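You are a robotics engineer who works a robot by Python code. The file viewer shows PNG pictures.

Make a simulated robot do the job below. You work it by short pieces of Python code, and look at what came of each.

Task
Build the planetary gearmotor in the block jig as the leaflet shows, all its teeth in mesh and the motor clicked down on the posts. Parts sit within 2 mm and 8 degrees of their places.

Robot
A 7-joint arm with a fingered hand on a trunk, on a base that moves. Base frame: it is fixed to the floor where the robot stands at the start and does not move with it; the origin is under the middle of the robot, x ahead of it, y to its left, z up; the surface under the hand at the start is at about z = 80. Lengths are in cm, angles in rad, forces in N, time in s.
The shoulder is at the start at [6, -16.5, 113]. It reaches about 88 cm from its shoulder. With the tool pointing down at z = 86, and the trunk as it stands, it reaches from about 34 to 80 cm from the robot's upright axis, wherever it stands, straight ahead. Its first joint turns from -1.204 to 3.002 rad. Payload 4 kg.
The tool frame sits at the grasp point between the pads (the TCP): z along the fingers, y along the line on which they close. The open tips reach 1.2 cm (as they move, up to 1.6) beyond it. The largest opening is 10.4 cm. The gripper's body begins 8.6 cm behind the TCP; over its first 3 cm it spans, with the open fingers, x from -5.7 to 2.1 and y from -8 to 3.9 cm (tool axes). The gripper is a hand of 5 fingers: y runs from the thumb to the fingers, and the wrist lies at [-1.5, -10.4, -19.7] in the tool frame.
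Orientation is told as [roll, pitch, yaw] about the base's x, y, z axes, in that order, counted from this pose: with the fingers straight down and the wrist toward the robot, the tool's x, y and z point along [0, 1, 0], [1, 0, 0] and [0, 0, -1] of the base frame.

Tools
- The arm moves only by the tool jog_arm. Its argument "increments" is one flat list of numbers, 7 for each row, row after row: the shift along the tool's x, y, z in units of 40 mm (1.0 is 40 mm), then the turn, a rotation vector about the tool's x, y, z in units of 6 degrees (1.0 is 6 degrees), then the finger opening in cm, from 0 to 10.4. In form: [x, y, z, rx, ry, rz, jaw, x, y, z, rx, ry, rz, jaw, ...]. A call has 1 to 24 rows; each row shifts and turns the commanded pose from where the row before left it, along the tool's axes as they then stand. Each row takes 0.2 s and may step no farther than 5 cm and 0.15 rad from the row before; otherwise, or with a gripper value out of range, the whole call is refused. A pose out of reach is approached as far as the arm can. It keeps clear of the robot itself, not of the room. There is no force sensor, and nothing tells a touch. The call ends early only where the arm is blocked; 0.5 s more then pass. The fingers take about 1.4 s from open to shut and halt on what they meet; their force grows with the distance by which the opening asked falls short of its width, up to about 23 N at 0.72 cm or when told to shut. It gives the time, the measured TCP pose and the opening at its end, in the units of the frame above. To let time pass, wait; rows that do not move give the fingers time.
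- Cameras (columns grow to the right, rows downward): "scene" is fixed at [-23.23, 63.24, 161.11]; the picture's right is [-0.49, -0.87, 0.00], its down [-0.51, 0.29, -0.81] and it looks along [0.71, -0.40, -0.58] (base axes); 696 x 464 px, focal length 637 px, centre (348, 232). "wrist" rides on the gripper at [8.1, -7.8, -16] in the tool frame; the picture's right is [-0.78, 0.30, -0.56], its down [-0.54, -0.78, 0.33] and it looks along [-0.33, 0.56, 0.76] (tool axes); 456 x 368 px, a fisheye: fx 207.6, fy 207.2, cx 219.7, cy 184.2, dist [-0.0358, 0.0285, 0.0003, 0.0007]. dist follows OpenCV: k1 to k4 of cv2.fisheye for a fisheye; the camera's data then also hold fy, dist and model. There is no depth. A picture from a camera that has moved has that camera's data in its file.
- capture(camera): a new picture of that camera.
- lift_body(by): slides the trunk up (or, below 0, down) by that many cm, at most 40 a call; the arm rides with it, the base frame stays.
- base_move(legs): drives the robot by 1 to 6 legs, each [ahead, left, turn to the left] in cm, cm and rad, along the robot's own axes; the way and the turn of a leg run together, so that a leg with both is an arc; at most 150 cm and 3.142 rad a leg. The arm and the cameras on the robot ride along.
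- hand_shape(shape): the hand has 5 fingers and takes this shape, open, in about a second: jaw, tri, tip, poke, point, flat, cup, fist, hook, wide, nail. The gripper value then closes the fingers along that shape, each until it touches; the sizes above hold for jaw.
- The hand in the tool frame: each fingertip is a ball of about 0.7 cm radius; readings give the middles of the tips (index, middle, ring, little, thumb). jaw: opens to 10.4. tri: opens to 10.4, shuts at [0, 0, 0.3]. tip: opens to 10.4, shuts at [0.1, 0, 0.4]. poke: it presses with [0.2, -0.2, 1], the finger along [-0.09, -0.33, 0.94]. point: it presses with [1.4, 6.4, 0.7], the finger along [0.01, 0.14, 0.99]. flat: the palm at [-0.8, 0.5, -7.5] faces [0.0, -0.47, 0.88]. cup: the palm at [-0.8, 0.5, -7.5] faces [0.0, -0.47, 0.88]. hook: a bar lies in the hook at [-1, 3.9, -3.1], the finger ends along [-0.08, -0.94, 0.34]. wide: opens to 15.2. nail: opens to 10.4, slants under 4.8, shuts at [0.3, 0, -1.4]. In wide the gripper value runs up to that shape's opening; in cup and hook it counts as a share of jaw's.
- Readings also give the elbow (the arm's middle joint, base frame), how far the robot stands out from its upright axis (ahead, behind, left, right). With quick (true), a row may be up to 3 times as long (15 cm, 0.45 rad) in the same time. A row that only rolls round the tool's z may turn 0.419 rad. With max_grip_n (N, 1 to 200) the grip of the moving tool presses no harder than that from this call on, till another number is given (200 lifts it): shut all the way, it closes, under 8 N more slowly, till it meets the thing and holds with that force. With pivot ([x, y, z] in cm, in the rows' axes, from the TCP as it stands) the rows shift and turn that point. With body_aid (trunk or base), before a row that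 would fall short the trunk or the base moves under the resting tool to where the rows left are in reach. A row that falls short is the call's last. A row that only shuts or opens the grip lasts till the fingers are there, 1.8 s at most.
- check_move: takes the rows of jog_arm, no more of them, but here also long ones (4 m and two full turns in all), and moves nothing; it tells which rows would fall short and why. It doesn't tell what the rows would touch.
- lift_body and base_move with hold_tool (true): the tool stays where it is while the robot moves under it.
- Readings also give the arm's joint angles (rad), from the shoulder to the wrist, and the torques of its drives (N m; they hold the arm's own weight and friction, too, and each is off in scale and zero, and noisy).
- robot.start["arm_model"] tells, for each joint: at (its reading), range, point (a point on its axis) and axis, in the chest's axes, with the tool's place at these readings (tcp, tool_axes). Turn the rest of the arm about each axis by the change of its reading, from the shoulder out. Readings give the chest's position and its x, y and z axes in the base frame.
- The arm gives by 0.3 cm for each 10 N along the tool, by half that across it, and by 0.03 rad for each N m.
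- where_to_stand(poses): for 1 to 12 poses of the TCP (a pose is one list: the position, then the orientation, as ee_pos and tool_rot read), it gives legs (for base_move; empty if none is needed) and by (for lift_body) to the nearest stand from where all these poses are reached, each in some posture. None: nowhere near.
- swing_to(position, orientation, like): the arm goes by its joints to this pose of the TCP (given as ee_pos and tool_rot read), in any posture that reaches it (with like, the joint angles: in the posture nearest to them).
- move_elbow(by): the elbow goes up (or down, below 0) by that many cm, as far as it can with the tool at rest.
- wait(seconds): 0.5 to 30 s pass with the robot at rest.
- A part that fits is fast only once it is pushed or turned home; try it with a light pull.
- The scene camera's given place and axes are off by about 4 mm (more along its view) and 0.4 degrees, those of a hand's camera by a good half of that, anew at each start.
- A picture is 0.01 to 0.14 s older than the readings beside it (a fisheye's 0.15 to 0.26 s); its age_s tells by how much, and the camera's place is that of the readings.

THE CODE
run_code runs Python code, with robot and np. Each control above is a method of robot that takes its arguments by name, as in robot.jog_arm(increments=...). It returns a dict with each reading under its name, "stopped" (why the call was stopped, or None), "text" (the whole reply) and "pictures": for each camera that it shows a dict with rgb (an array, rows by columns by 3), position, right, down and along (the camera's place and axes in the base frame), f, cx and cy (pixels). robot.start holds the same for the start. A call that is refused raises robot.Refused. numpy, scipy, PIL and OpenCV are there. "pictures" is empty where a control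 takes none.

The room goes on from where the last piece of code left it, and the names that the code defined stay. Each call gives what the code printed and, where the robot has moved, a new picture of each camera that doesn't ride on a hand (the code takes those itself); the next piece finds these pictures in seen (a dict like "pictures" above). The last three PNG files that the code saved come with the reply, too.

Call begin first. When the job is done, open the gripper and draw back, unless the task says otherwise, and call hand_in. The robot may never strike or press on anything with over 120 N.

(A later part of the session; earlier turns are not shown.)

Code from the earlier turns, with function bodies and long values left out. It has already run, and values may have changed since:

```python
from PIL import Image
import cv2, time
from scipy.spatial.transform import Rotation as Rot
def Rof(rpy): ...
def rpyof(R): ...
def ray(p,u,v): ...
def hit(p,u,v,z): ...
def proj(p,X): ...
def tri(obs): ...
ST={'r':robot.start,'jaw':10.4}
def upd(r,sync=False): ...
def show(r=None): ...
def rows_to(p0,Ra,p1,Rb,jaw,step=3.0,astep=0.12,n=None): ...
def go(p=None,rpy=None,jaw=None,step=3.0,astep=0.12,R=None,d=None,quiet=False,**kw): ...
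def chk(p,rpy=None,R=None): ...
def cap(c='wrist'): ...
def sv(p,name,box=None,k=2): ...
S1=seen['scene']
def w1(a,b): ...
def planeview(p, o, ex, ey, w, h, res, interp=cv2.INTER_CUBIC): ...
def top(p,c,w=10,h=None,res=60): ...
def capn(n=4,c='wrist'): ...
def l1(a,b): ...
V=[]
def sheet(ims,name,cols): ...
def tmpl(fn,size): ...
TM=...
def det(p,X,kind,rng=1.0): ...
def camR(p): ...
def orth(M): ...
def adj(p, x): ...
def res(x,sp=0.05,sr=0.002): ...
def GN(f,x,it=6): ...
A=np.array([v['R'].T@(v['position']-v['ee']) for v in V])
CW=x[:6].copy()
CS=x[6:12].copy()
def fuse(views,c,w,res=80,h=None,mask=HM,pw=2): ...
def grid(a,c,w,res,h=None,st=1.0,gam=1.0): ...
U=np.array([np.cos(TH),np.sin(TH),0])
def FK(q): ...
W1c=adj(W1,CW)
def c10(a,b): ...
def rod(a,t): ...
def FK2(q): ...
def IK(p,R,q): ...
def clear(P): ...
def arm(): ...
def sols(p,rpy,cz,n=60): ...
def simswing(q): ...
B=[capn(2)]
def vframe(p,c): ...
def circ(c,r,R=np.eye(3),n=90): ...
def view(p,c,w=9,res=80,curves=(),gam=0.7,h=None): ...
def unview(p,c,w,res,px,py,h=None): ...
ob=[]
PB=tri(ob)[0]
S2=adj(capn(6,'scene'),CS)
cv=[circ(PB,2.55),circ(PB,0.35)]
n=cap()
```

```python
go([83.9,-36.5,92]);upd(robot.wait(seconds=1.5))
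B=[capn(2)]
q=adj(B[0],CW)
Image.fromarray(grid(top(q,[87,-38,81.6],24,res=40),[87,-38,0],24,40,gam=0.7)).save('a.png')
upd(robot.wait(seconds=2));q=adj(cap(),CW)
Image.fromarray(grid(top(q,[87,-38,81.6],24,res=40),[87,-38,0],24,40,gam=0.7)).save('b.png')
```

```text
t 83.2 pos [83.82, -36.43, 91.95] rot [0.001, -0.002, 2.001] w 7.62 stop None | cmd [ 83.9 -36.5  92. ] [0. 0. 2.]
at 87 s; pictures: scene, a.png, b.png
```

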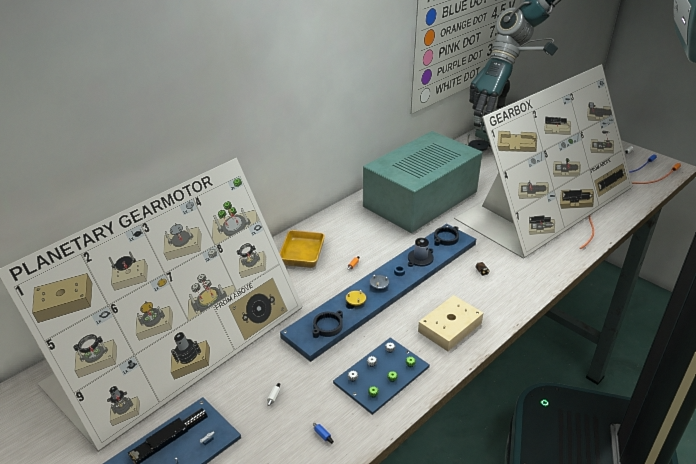

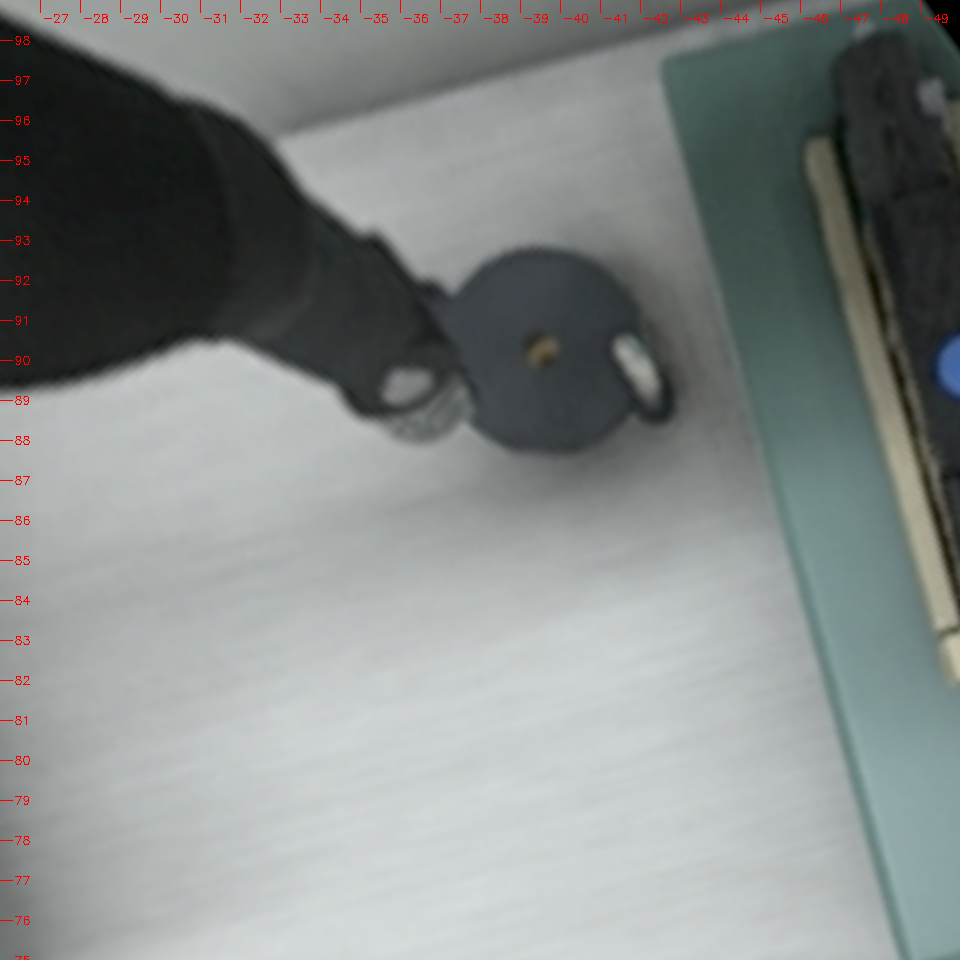

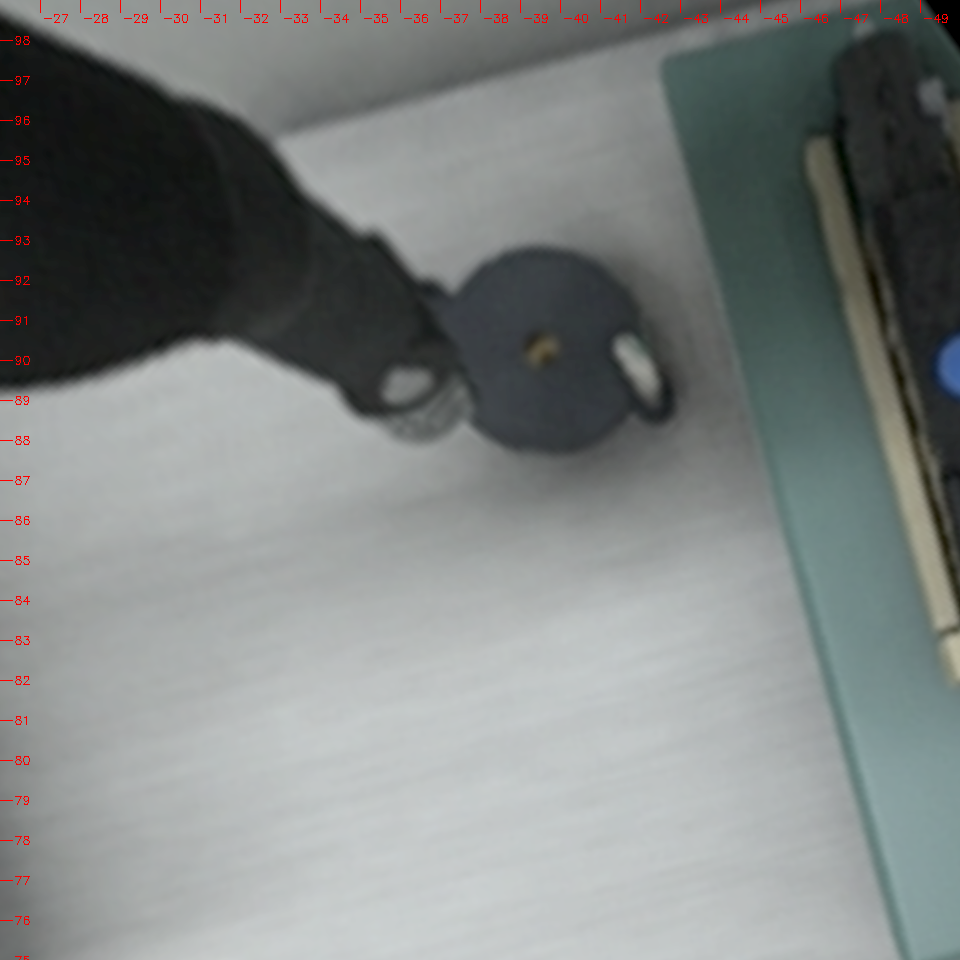

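```python
LA=np.array([63.55,-15.0,106.8]);LB=np.array([72.2,-57,106.8]);LD=np.array([49.3,-18.3,80.])-LA
LP=np.array([LA+(LB-LA)*a+LD*b for a in np.linspace(0,1,30) for b in np.linspace(0,0.6,10)])
r=ST['r'];C0=np.array(r['chest position']);Rz=np.array(r['chest axes']).T
PB=np.array([90.25,-39.55,81.6])
for yaw in (-0.43,):
  for cz,z in ((128,82.),(135,82.),(141,82.),(141,92),(141,102),(141,114)):
    print(yaw,cz,z)
    for c,q,e in [s_ for s_ in sols([90.25,-39.55,z],[0,0,yaw],cz,80) if s_[1][5]>0][:8]: print('   ',np.round(c,1),q.round(2),e.round(0),round(84.5-e@U,1))
print(tri([(W1c,*c10(640,185)),(adj(B[0],CW),560/2.5,845/2.5)]))
```

```text
-0.43 128 82.0
    [10.6 14.3] [ 1.56  1.2  -2.47  1.85 -2.55  1.14 -0.7 ] [ 79. -57. 126.] 23.3
    [ 9.8 14.3] [ 1.3   1.27 -2.12  1.85 -2.59  1.2  -0.82] [ 78. -60. 124.] 25.2
    [ 7.4 14.3] [ 0.53  1.3  -1.21  1.85 -2.68  1.31 -1.02] [ 75. -63. 119.] 29.1
    [ 7.1 14.3] [ 0.47  1.29 -1.14  1.85 -2.69  1.32 -1.04] [ 74. -63. 118.] 29.5
-0.43 135 82.0
    [11.3 14.3] [ 1.36  1.03 -2.47  1.66 -2.59  1.02 -0.54] [ 80. -52. 130.] 21.0
    [11.3 14.3] [ 1.36  1.03 -2.47  1.66 -2.59  1.02 -0.54] [ 80. -52. 130.] 21.0
    [11.3 14.3] [ 1.36  1.03 -2.47  1.66 -2.59  1.02 -0.54] [ 80. -52. 130.] 21.0
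    [11.3 14.3] [ 1.36  1.03 -2.47  1.66 -2.59  1.02 -0.54] [ 80. -52. 130.] 21.0
    [11.3 14.3] [ 1.36  1.03 -2.47  1.66 -2.59  1.02 -0.54] [ 80. -52. 130.] 21.0
    [11.3 14.3] [ 1.36  1.04 -2.46  1.66 -2.59  1.02 -0.54] [ 80. -52. 130.] 21.1
    [10.4 14.3] [ 1.06  1.15 -2.02  1.66 -2.66  1.11 -0.73] [ 78. -57. 127.] 24.1
    [10.4 14.3] [ 1.05  1.15 -2.01  1.66 -2.66  1.11 -0.73] [ 78. -57. 126.] 24.2
-0.43 141 82.0
    [11.4 14.3] [ 1.2   0.89 -2.47  1.46 -2.6   0.91 -0.43] [ 80. -49. 131.] 20.3
-0.43 141 92
    [12.9 14.3] [ 1.47  1.13 -2.47  1.78 -2.57  1.08 -0.63] [ 80. -55. 138.] 22.2
    [12.9 14.3] [ 1.47  1.13 -2.47  1.78 -2.57  1.08 -0.63] [ 80. -55. 138.] 22.2
    [12.9 14.3] [ 1.47  1.13 -2.47  1.78 -2.57  1.08 -0.63] [ 80. -55. 138.] 22.2
    [12.9 14.3] [ 1.47  1.13 -2.47  1.78 -2.57  1.08 -0.63] [ 80. -55. 138.] 22.2
    [12.9 14.3] [ 1.08  1.24 -1.94  1.78 -2.64  1.18 -0.81] [ 78. -59. 134.] 25.3
    [12.6 14.3] [ 0.37  1.22 -1.06  1.78 -2.75  1.29 -1.05] [ 74. -63. 129.] 30.0
-0.43 141 102
    [18.  14.3] [ 1.78  1.35 -2.47  2.   -2.48  1.27 -0.9 ] [ 77. -62. 141.] 26.6
    [18.  14.3] [ 1.78  1.35 -2.47  2.   -2.48  1.27 -0.9 ] [ 77. -62. 141.] 26.6
    [18.  14.3] [ 1.78  1.35 -2.47  2.   -2.48  1.27 -0.9 ] [ 77. -62. 141.] 26.6
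    [18.  14.3] [ 1.78  1.35 -2.47  2.   -2.48  1.27 -0.9 ] [ 77. -62. 141.] 26.6
    [18.  14.3] [ 1.78  1.35 -2.47  2.   -2.48  1.27 -0.9 ] [ 77. -62. 141.] 26.6
    [18.  14.3] [ 1.73  1.37 -2.4   2.   -2.49  1.28 -0.91] [ 77. -62. 141.] 26.8
    [18.  14.3] [-0.1   1.19 -0.27  2.   -2.72  1.55 -1.35] [ 70. -66. 127.] 34.4
    [18.  14.3] [ 1.65  1.38 -2.31  2.   -2.49  1.3  -0.93] [ 77. -63. 140.] 27.1
-0.43 141 114
    [26.8 14.3] [-0.4   1.99 -0.1   2.16 -2.17  1.22 -0.96] [ 75. -62. 153.] 28.9
    [26.8 14.3] [ 1.39  1.56 -1.64  2.16 -2.33  1.57 -1.23] [ 73. -67. 140.] 31.6
    [26.8 14.3] [ 1.38  1.56 -1.63  2.16 -2.33  1.57 -1.23] [ 73. -67. 140.] 31.6
    [26.8 14.3] [ 1.56  1.56 -1.81  2.16 -2.33  1.57 -1.23] [ 73. -67. 140.] 31.6
    [26.8 14.3] [ 1.03  1.56 -1.27  2.16 -2.33  1.57 -1.24] [ 73. -67. 140.] 31.6
    [26.8 14.3] [-0.42  2.07 -0.13  2.16 -2.15  1.16 -0.91] [ 75. -60. 155.] 28.4
    [26.8 14.3] [-0.38  1.92 -0.07  2.16 -2.19  1.28 -1.  ] [ 74. -63. 151.] 29.3
(array([ 95.68823265, -42.40545905,  86.81098985]), [array([ 2.2, -2.3]), array([-6.1, -5.6])])
at 87 s; pictures: none, as the robot has not moved
```

```python
go([84,-36.5,106]);arm()
chk([86,-38,106],[0,0,-0.43])
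for yw,pp in ((1.2,[84,-36.5,106]),(0.4,[86,-38,106]),(-0.43,[89,-39,106])):
    r=go(pp,[0,0,yw],jaw=7.0);arm()
    if r['stopped']:break
B=[capn(2)];sv(B[0],'a.png',k=2.5)
```

```text
t 88.1 pos [83.99, -36.27, 105.91] rot [0.0, -0.002, 2.001] w 7.62 stop None | cmd [ 84.  -36.5 106. ] [0. 0. 2.]
q [1.086, 1.599, -1.56, 1.778, -0.937, 0.864, 1.723] elbow [72.52, -68.15, 140.71] wrist [ 89.4 -45.3 125.9] clear leaflet/wall [23.6 10.2]
every row is in reach
fingertips at the last pose, as now bent (base frame): [[90.4, -38.9, 105.6], [89.5, -40.5, 105.6], [84.2, -39.9, 111.6], [83.6, -40.8, 112.2], [81.7, -36.0, 105.7]]
t 91.6 pos [83.84, -36.45, 105.89] rot [0.004, 0.004, 1.198] w 7.06 stop None | cmd [ 84.  -36.5 106. ] [0.  0.  1.2]
q [-0.279, 1.974, -0.595, 2.075, -0.67, -0.04, 2.248] elbow [73.2, -63.45, 151.95] wrist [ 81.2 -46.8 125.8] clear leaflet/wall [19.4 16.5]
t 93.6 pos [86.02, -37.86, 106.11] rot [0.001, 0.005, 0.399] w 7.06 stop None | cmd [ 86. -38. 106.] [0.  0.  0.4]
q [-0.653, 2.239, -0.407, 2.218, -0.028, -0.648, 2.548] elbow [76.47, -53.76, 156.21] wrist [ 76.6 -43.4 126. ] clear leaflet/wall [18.  18.7]
t 95.7 pos [88.89, -38.83, 105.99] rot [0.0, 0.006, -0.43] w 7.06 stop None | cmd [ 89. -39. 106.] [ 0.    0.   -0.43]
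q [-0.812, 2.22, -0.051, 2.124, 0.831, -1.012, 2.592] elbow [77.9, -51.81, 153.64] wrist [ 78.5 -35.9 125.9] clear leaflet/wall [19.7 15.7]
at 96 s; pictures: scene, a.png
```

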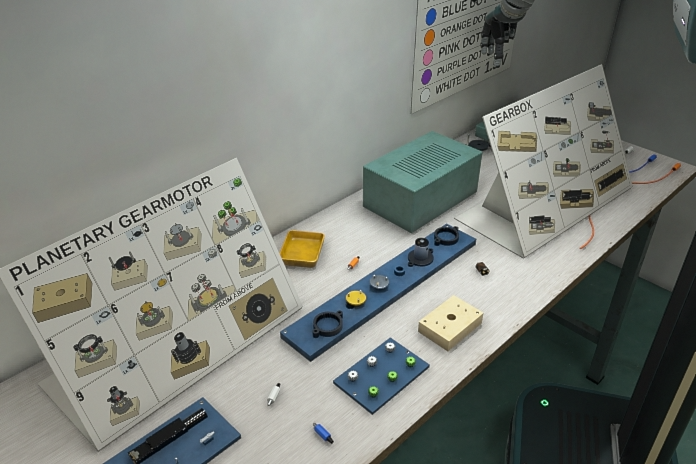

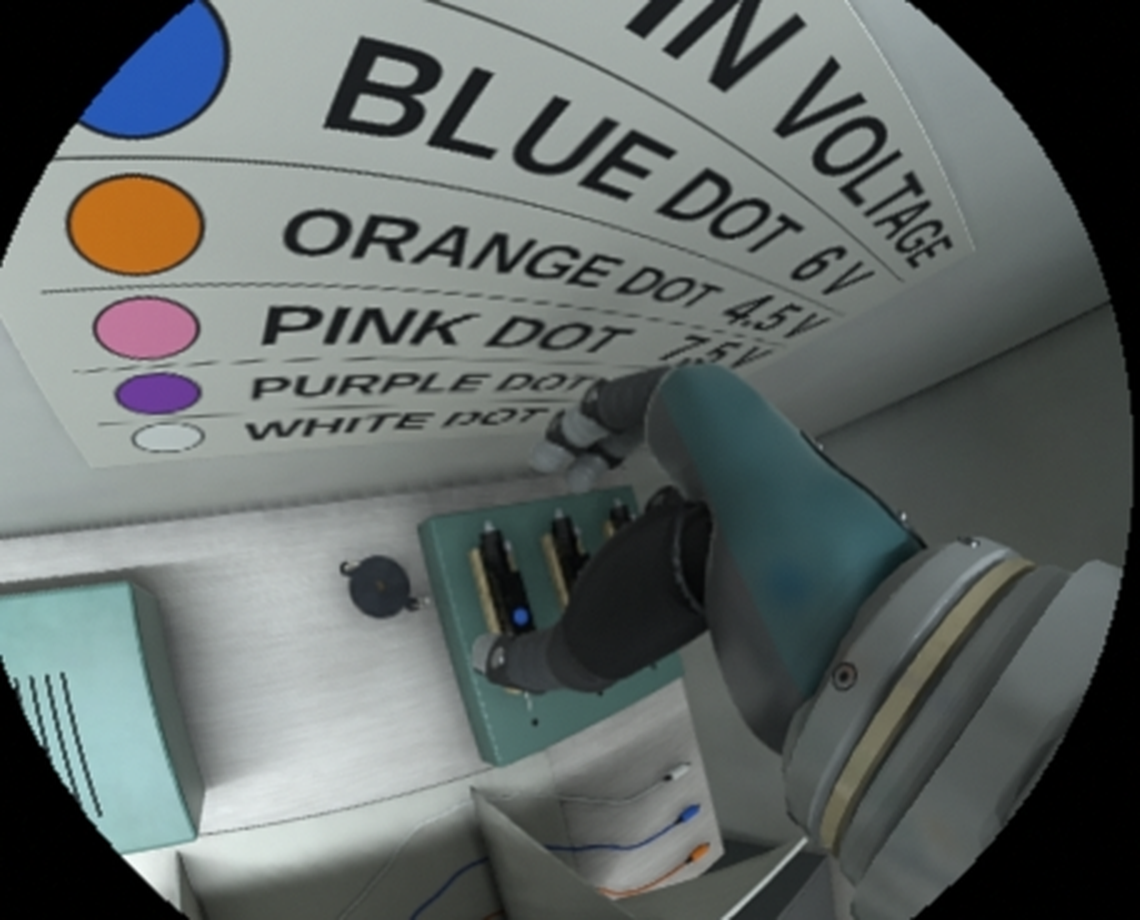

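```python
go([89.8,-39.3,106]);
r=upd(robot.lift_body(by=-9),True);show();arm();B.append(capn(2))
r=upd(robot.lift_body(by=-6),True);show();arm();B.append(capn(2))
ob=[]
for q in B+[None]:
    if q is None: break
    q=adj(q,CW);d=det(q,PB,'bh');
    if d: print(d[1],d[2].round(2));ob.append((q,*d[0]))
sheet([grid(top(adj(q,CW),PB,14,res=40),PB,14,40,gam=0.7) for q in B],'a.png',3)
sv(B[-1],'b.png',k=2.5)
```

```text
t 96.4 pos [89.57, -39.08, 106.11] rot [-0.002, 0.007, -0.43] w 7.06 stop None | cmd [ 89.8 -39.3 106. ] [ 0.    0.   -0.43]
t 98.1 pos [89.65, -39.12, 97.17] rot [-0.002, 0.006, -0.43] w 7.06 stop None | cmd [ 89.65 -39.12  97.17] [-0.002  0.006 -0.43 ]
q [-0.812, 2.215, -0.058, 2.1, 0.834, -0.993, 2.573] elbow [77.94, -52.27, 144.6] wrist [ 79.2 -36.2 117.1] clear leaflet/wall [14.9 15.2]
t 99.4 pos [89.61, -39.14, 91.1] rot [-0.002, 0.006, -0.43] w 7.06 stop None | cmd [ 89.61 -39.14  91.1 ] [-0.002  0.006 -0.43 ]
q [-0.808, 2.213, -0.059, 2.1, 0.834, -0.993, 2.569] elbow [77.94, -52.48, 138.48] wrist [ 79.3 -36.2 110.9] clear leaflet/wall [11.9 15. ]
0.89649016 [ 90.41 -39.42  81.6 ]
0.87850136 [ 90.34 -39.28  81.6 ]
0.85512304 [ 90.41 -39.27  81.6 ]
at 99 s; pictures: scene, a.png, b.png
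```

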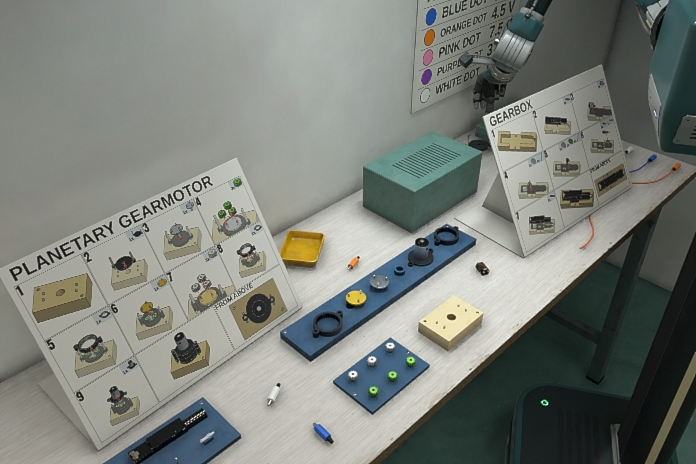

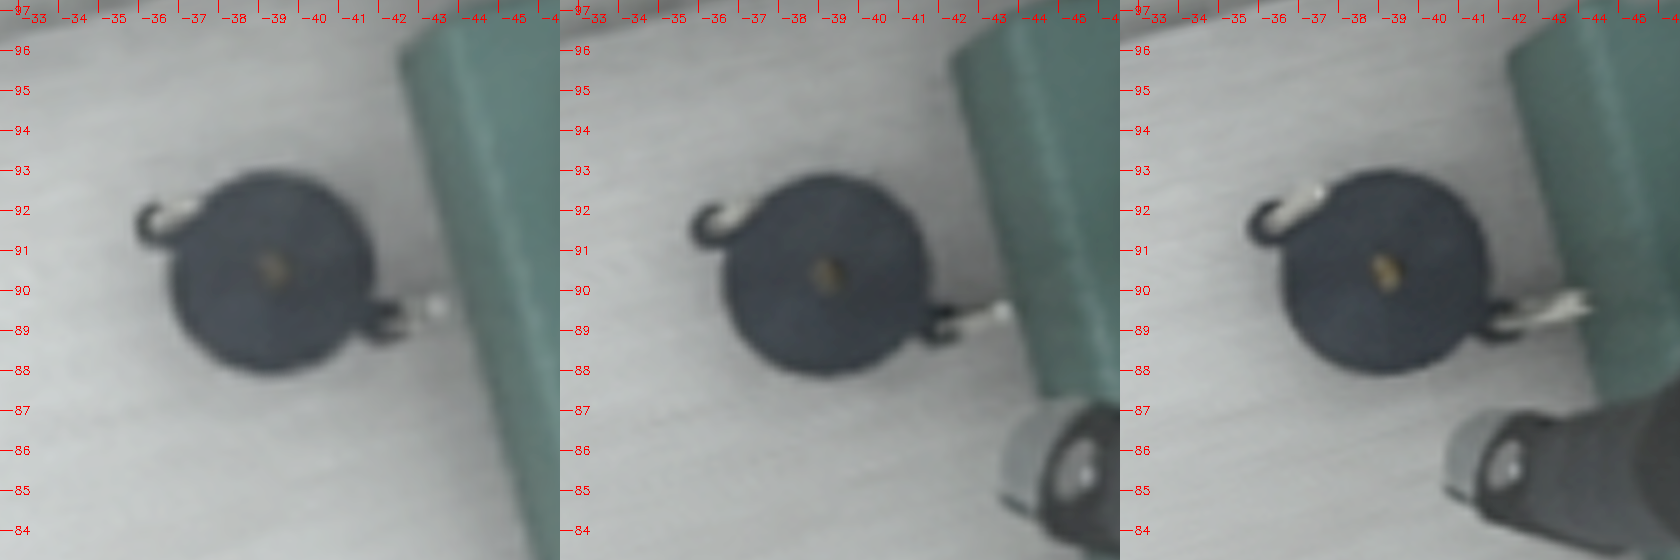

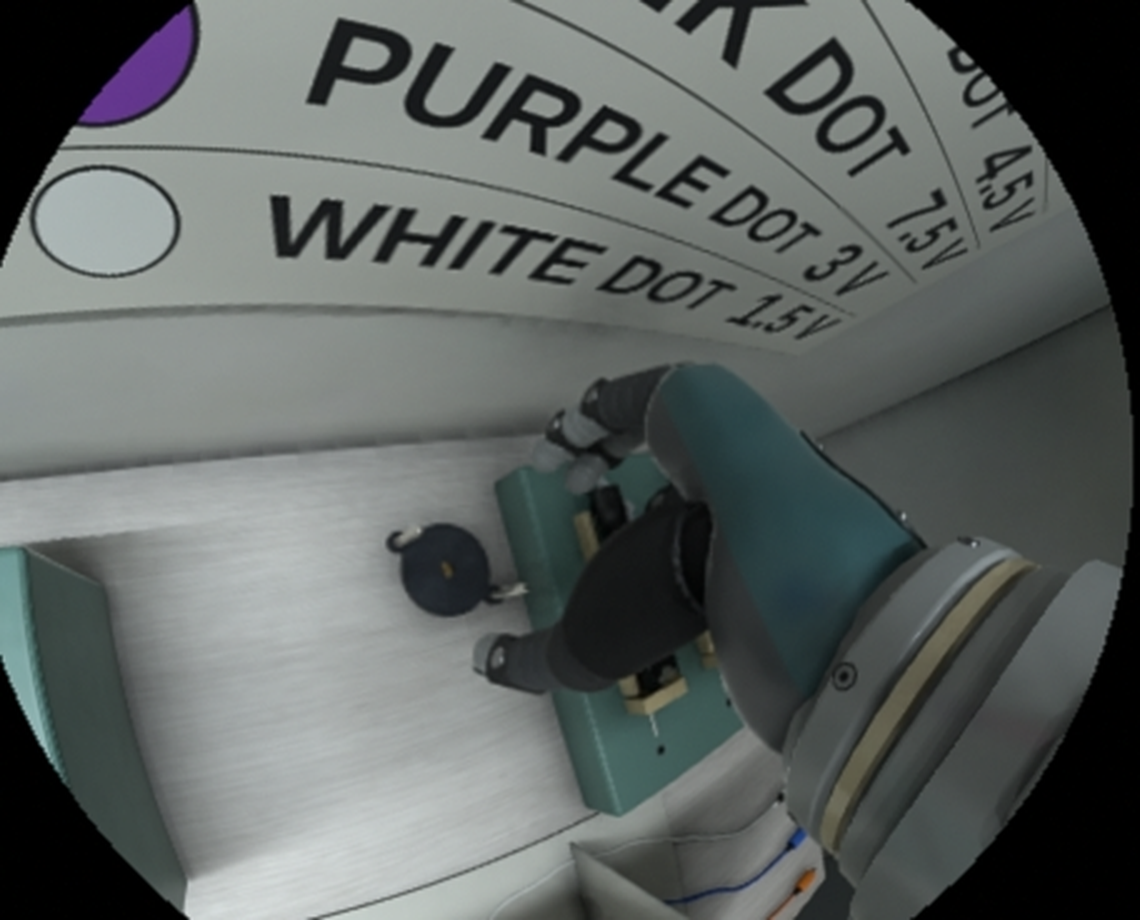

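```python
S3=adj(capn(8,'scene'),CS)
def basewire(c,ang,R=np.eye(3),th=0.4,ph=3.6):
    c=np.array(c,float);e=R@np.array([np.cos(ang),np.sin(ang),0])*3.1;z=R[:,2]
    return [circ(c,2.55,R),(circ(c-th*z,2.55,R),(0,255,0)),circ(c,0.33,R)]+[x for s_ in (1,-1) for x in (circ(c+s_*e,0.55,R),np.array([c+s_*e,c+s_*e+ph*z]))]
PB=np.array([90.42,-39.4,81.6])
ims=[]
for q in (S3,adj(B[-1],CW),adj(B[-2],CW)):
    ims+=[view(q,PB+[0,0,1],10,55,basewire(PB,1.16),gam=0.55),view(q,PB+[0,0,1],10,55,[],gam=0.55)]
sheet(ims[::2]+ims[1::2],'a.png',3)
S1c=adj(S1,CS);P0=np.array([84.08,-36.53,81.6])
sheet([view(S1c,P0+[0,0,1],10,70,basewire(P0,1.17),gam=0.55),view(S1c,P0+[0,0,1],10,70,[],gam=0.55)],'b.png',2)
```

```text
at 99 s; pictures: a.png, b.png
```

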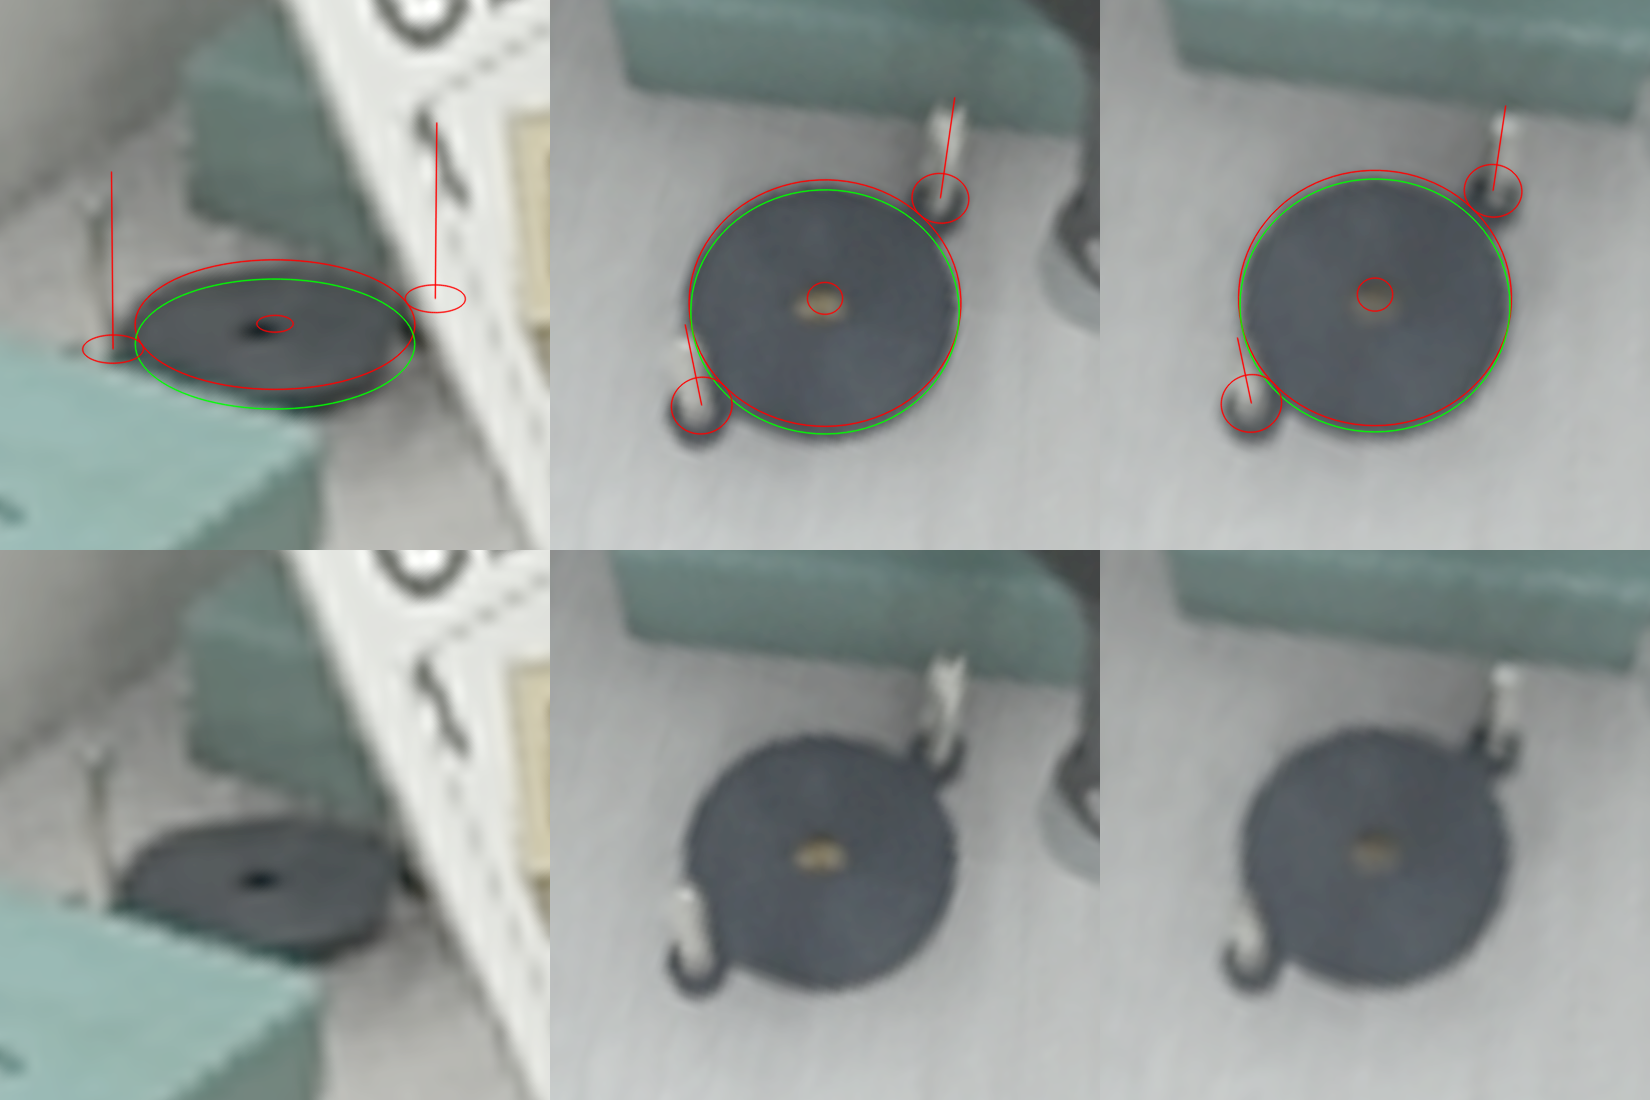

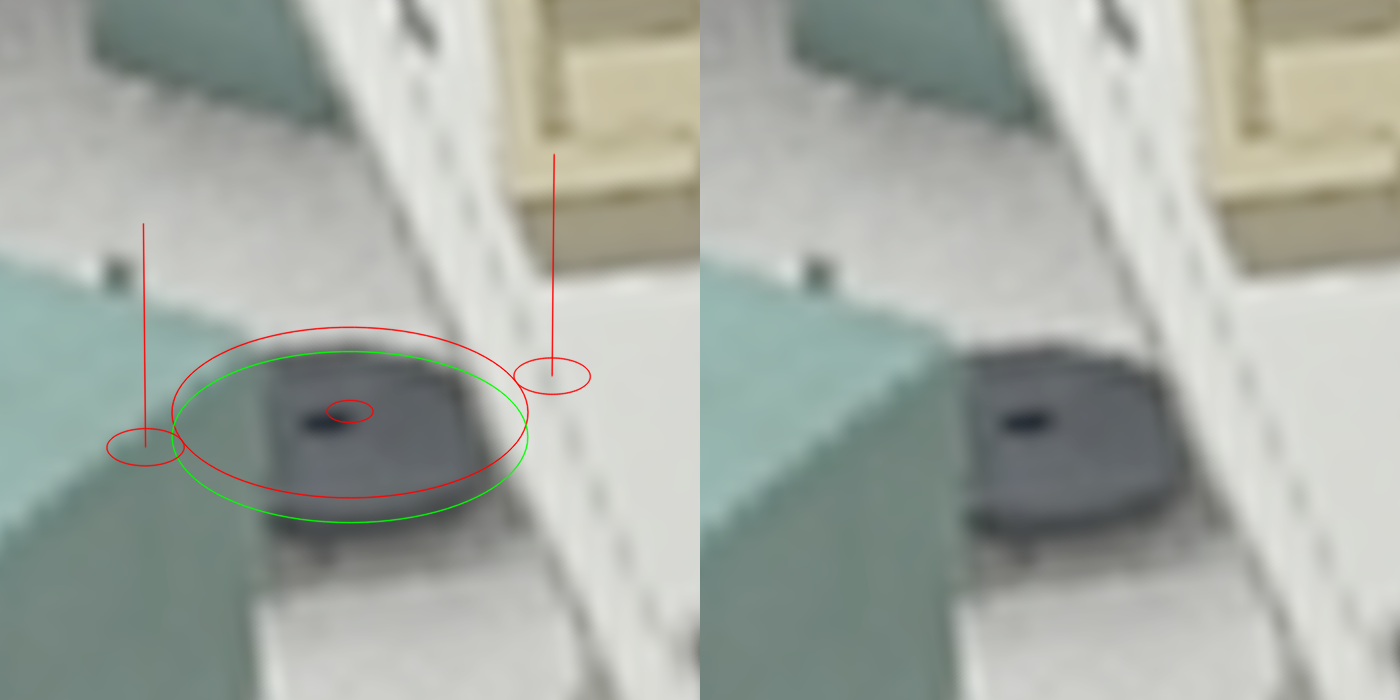

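```python
AMEAN=A.mean(0)
RC=orth(np.mean([v['R'].T@camR(v) for v in V],0))   # camera axes in the tool frame (as given)
def toolpose(q):
    # tool pose from an adjusted wrist picture
    C=camR(q)@Rot.from_rotvec(CW[3:]).as_matrix().T; pos=q['position']-C@CW[:3]; R=C@RC.T
    return pos-R@AMEAN,R
def tips(q,idx=(0,1,4)):
    t,R=toolpose(q);o=[]
    for i in idx:
        c=t+R@np.array(ST['r']['fingertips'][i]);a,ex,ey=vframe(q,c);o.append((circ(c,0.7,np.array([ex,ey,a]).T),(255,255,0)))
    return o
PB=np.array([90.43,-39.42,81.45])
Rg=Rof([0,0,-0.25])@rod([1,0,0],-0.02)
print(Rg@[0,3.3,0.48],Rg@[0,-3.3,0.35])
go([90.43,-39.42,91],R=Rg,jaw=6.4);arm()
r=upd(robot.lift_body(by=-4.5),True);go([90.43,-39.42,86.5],R=Rg);arm()
upd(robot.wait(seconds=0.5))
q=adj(capn(2),CW);print(toolpose(q)[0],ST['r']['fingertips'],det(q,PB-[0,0,0.2],'bh'))
sheet([view(q,PB+[0,0,2],16,50,basewire(PB,1.16)+tips(q)),view(adj(cap('scene'),CS),PB+[0,0,3],16,50,basewire(PB,1.16))],'a.png',2)
```

```text
[ 3.20607247 -0.8186447  -0.4139084 ] [-3.1899896   0.81453807 -0.4159256 ]
t 100.3 pos [90.29, -39.37, 91.0] rot [0.004, -0.021, -0.247] w 6.52 stop None | cmd [ 90.43 -39.42  91.  ] [ 0.   -0.02 -0.25]
q [-0.761, 2.175, -0.136, 2.115, 0.644, -0.937, 2.506] elbow [77.85, -54.26, 138.83] wrist [ 79.2 -38.2 110.6] clear leaflet/wall [11.3 15.2]
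t 102.2 pos [90.44, -39.53, 86.38] rot [-0.006, -0.021, -0.249] w 6.55 stop None | cmd [ 90.43 -39.42  86.5 ] [ 0.   -0.02 -0.25]
q [-0.771, 2.194, -0.136, 2.105, 0.658, -0.923, 2.512] elbow [77.68, -52.99, 134.24] wrist [ 79.4 -38.1 106.1] clear leaflet/wall [10.6 15. ]
[ 90.49580606 -39.26333055  86.51047883] [[0.84, 3.87, 0.37], [-0.85, 3.99, 0.41], [-2.53, -0.81, -5.46], [-3.74, -0.84, -6.19], [-0.04, -3.93, 0.31]] (array([190.55074798, 229.92464313]), np.float32(0.74356955), array([ 90.57751145, -39.40276454,  81.25      ]))
at 103 s; pictures: scene, a.png
```

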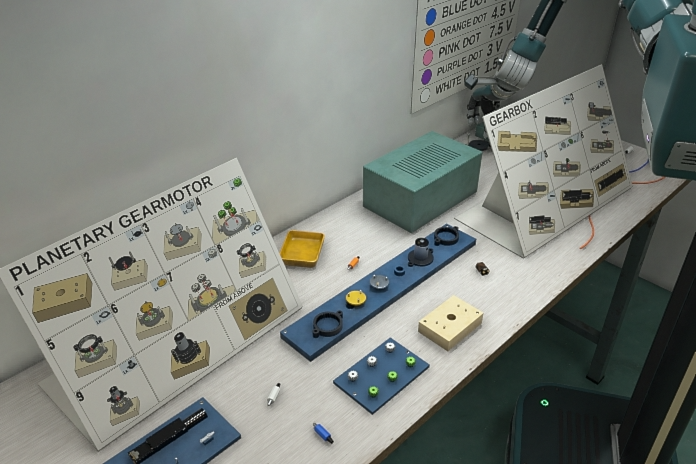

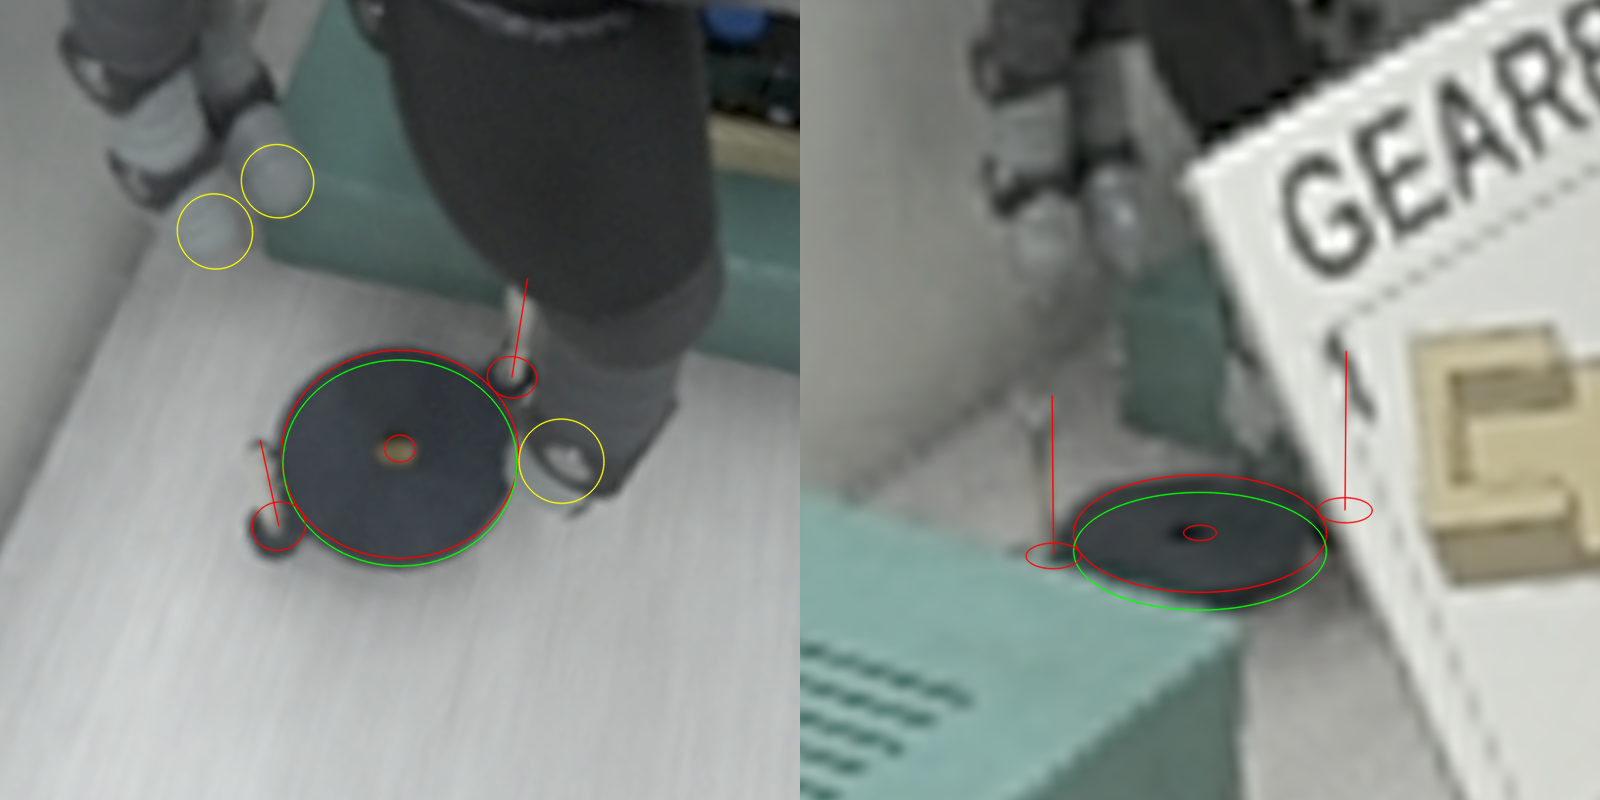

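```python
go([90.47,-39.45,84],R=Rg,step=1.0);arm()
go([90.47,-39.45,81.68],R=Rg,step=0.8);arm()
upd(robot.wait(seconds=0.5))
q=adj(capn(2),CW);print(toolpose(q)[0],ST['r']['ee_pos'],ST['r']['fingertips'])
sheet([view(q,PB+[0,0,1],12,66,basewire(PB,1.16)+tips(q)),view(adj(cap('scene'),CS),PB+[0,0,2],12,66,basewire(PB,1.16))],'a.png',2)
```

```text
t 103.7 pos [90.58, -39.48, 83.7] rot [-0.009, -0.019, -0.25] w 6.55 stop None | cmd [ 90.47 -39.45  84.  ] [ 0.   -0.02 -0.25]
q [-0.89, 2.159, -0.063, 2.059, 0.609, -0.941, 2.536] elbow [78.19, -53.55, 131.61] wrist [ 79.5 -38.2 103.5] clear leaflet/wall [10.4 14.9]
t 104.8 pos [90.58, -39.5, 81.71] rot [-0.006, -0.021, -0.251] w 6.55 stop None | cmd [ 90.47 -39.45  81.68] [ 0.   -0.02 -0.25]
q [-0.991, 2.157, -0.007, 2.023, 0.571, -0.941, 2.578] elbow [79.03, -52.27, 130.01] wrist [ 79.4 -38.2 101.3] clear leaflet/wall [10.3 15. ]
[ 90.62076069 -39.324278    81.63644622] [90.57, -39.52, 81.71] [[0.84, 3.87, 0.37], [-0.85, 3.99, 0.41], [-2.53, -0.81, -5.46], [-3.74, -0.84, -6.19], [-0.04, -3.93, 0.31]]
at 105 s; pictures: scene, a.png
```

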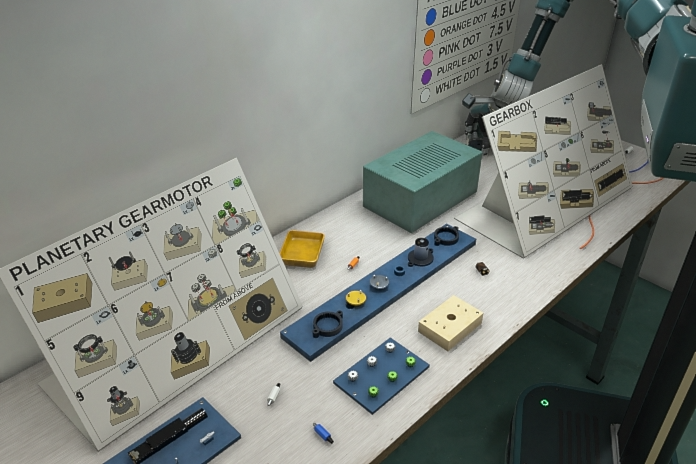

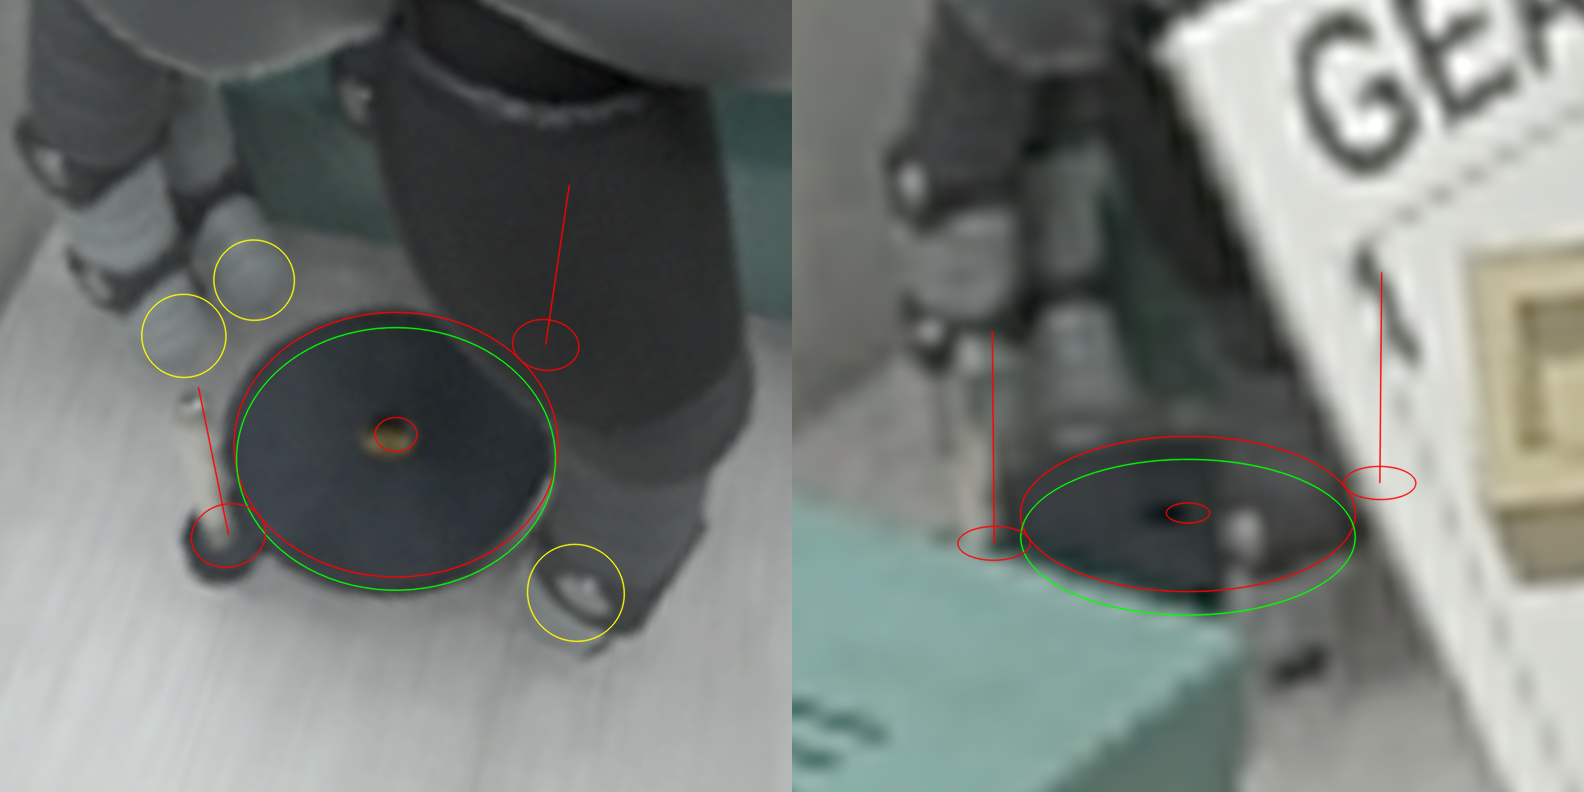

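```python
def grip(jaw,f=None,extra=1):
    ST['jaw']=jaw;kw={} if f is None else {'max_grip_n':f}
    r=robot.jog_arm(increments=[0,0,0,0,0,0,jaw]*(1+extra),**kw);upd(r);print('w',r['width'],r['fingertips'],r['stopped']);return r
grip(5.6);grip(0,7,3)
q1=adj(capn(2),CW)
go(d=[0,0,2],step=0.7);upd(robot.wait(seconds=0.5));print(ST['r']['fingertips'])
q=adj(capn(2),CW)
sheet([view(q1,PB+[0,0,1],12,66,basewire(PB,1.16)+tips(q1)),view(q,PB+[0,0,3],12,66,basewire(PB+[0,0,2],1.16)+tips(q))],'a.png',2)
```

```text
w 5.53 [[0.92, 3.41, 0.4], [-0.88, 3.54, 0.43], [-2.53, -0.81, -5.46], [-3.74, -0.84, -6.19], [0.0, -3.53, 0.35]] None
w 4.41 [[0.84, 2.83, 0.41], [-0.86, 3.03, 0.41], [-2.52, -0.65, -6.26], [-3.62, -0.82, -6.75], [0.04, -3.06, 0.38]] None
t 109.2 pos [90.55, -39.58, 83.58] rot [-0.006, -0.019, -0.251] w 4.44 stop None | cmd [ 90.47 -39.45  83.68] [ 0.   -0.02 -0.25]
[[0.92, 2.94, 0.45], [-0.86, 3.03, 0.41], [-2.48, -0.49, -6.61], [-3.62, -0.61, -7.07], [0.04, -3.06, 0.38]]
at 110 s; pictures: scene, a.png
```

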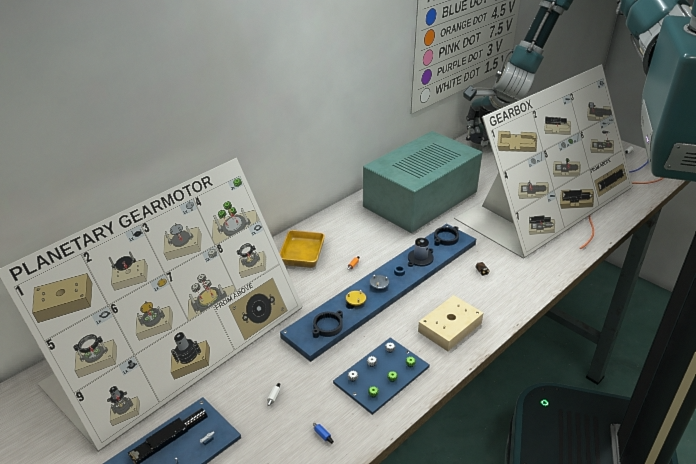

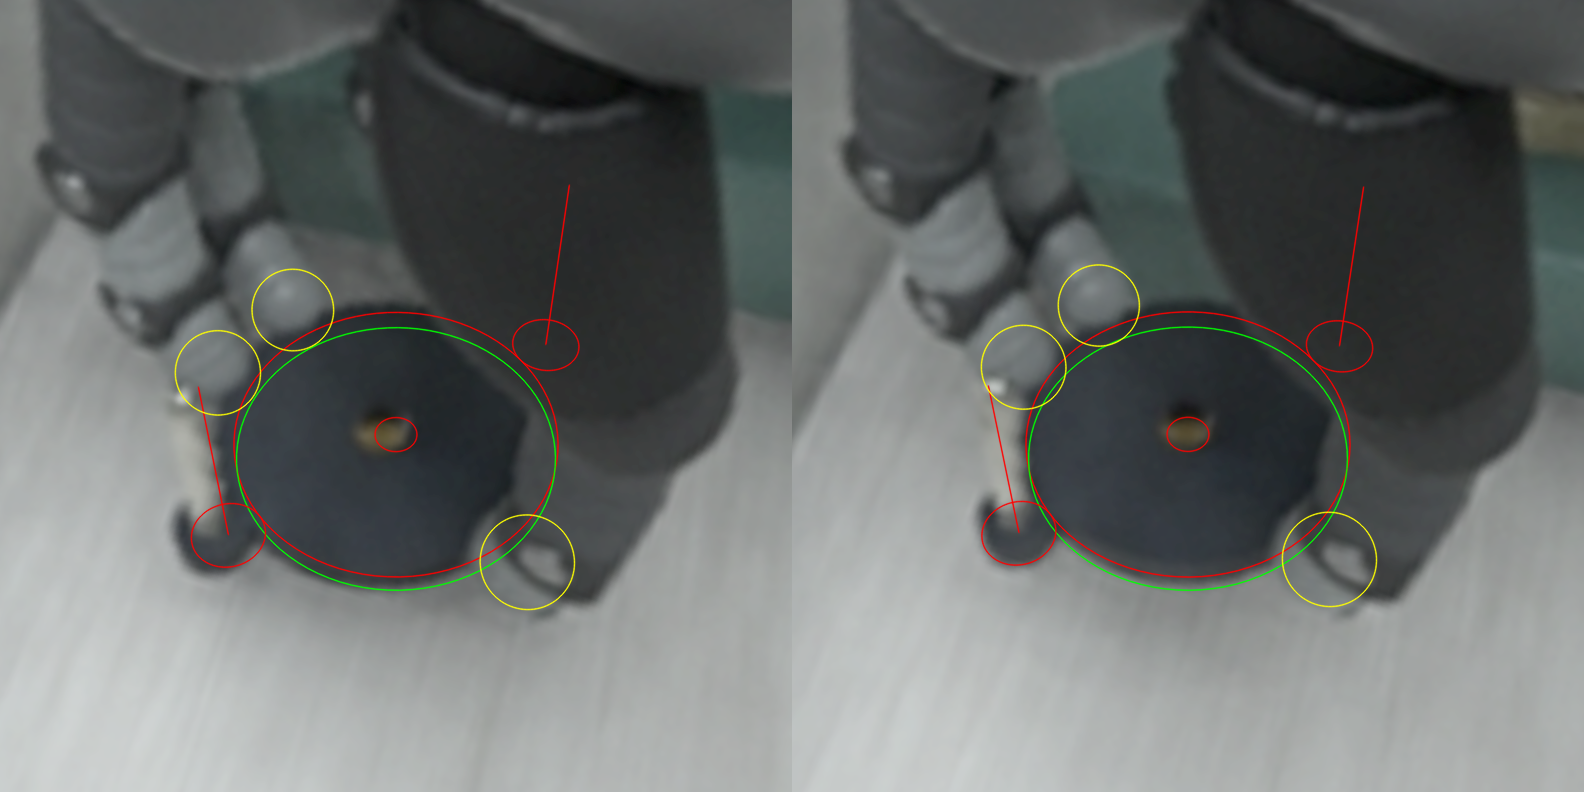

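```python
H0=q
r=upd(robot.lift_body(by=18),True);show();arm()
go([88,-39,108],step=2);arm()
go([84,-38,116],step=2);arm()
q=adj(capn(2),CW);t,R=toolpose(q)
t0,Rr0=toolpose(H0);c=t+R@Rr0.T@(PB+[0,0,2]-t0)
sheet([view(q,c+[0,0,1],12,66,basewire(c,1.16)+tips(q)),view(adj(cap('scene'),CS),c+[0,0,1],12,66,basewire(c,1.16))],'a.png',2)
print(ST['r']['text'])
```

```text
t 112.4 pos [90.57, -39.5, 101.43] rot [-0.006, -0.019, -0.251] w 4.45 stop None | cmd [ 90.57 -39.5  101.43] [-0.006 -0.019 -0.251]
q [-0.894, 2.159, -0.059, 2.061, 0.607, -0.942, 2.538] elbow [78.46, -53.42, 149.38] wrist [ 79.4 -38.3 121.2] clear leaflet/wall [17.2 15. ]
t 113.7 pos [87.73, -39.04, 108.22] rot [-0.006, -0.021, -0.251] w 4.53 stop None | cmd [ 88. -39. 108.] [-0.006 -0.019 -0.251]
q [-0.606, 2.231, -0.204, 2.239, 0.721, -0.974, 2.494] elbow [76.01, -54.13, 155.08] wrist [ 76.6 -37.7 127.8] clear leaflet/wall [20.1 17.6]
t 115.2 pos [83.95, -38.04, 116.1] rot [-0.006, -0.019, -0.251] w 4.53 stop None | cmd [ 84. -38. 116.] [-0.006 -0.019 -0.251]
q [-0.272, 2.285, -0.244, 2.421, 0.956, -1.063, 2.34] elbow [71.28, -57.22, 159.88] wrist [ 72.8 -36.7 135.8] clear leaflet/wall [25.8 21. ]
time_s: 115.2
ee_pos: [83.95, -38.04, 116.1]
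tool_rot: [-0.006, -0.019, -0.251]
width: 4.53
shape: tri
fingertips: [[0.94, 2.81, 0.41], [-0.86, 3.03, 0.41], [-2.48, -0.49, -6.61], [-3.62, -0.61, -7.07], [-0.02, -3.22, 0.34]]
joint angles: [-0.272, 2.285, -0.244, 2.421, 0.956, -1.063, 2.34]
joint torques: [5.92, 10.63, 2.84, -1.86, -0.5, -0.7, 0.12]
elbow: [71.28, -57.22, 159.88]
joints allow a turn about the tool's z of: [1.571, -6.283]
trunk travel left (down, up): [-89.0, 2.0]
robot x, y, heading: [30.95, -37.15, 0.798]
stands out: [40.9, 24.0, 24.0, 51.2]
chest position: [31.64, -37.78, 139.42]
chest axes: [[0.6984, 0.7157, -0.0009], [-0.7157, 0.6984, 0.0036], [0.0032, -0.0018, 1.0]]
at 115 s; pictures: scene, a.png
```

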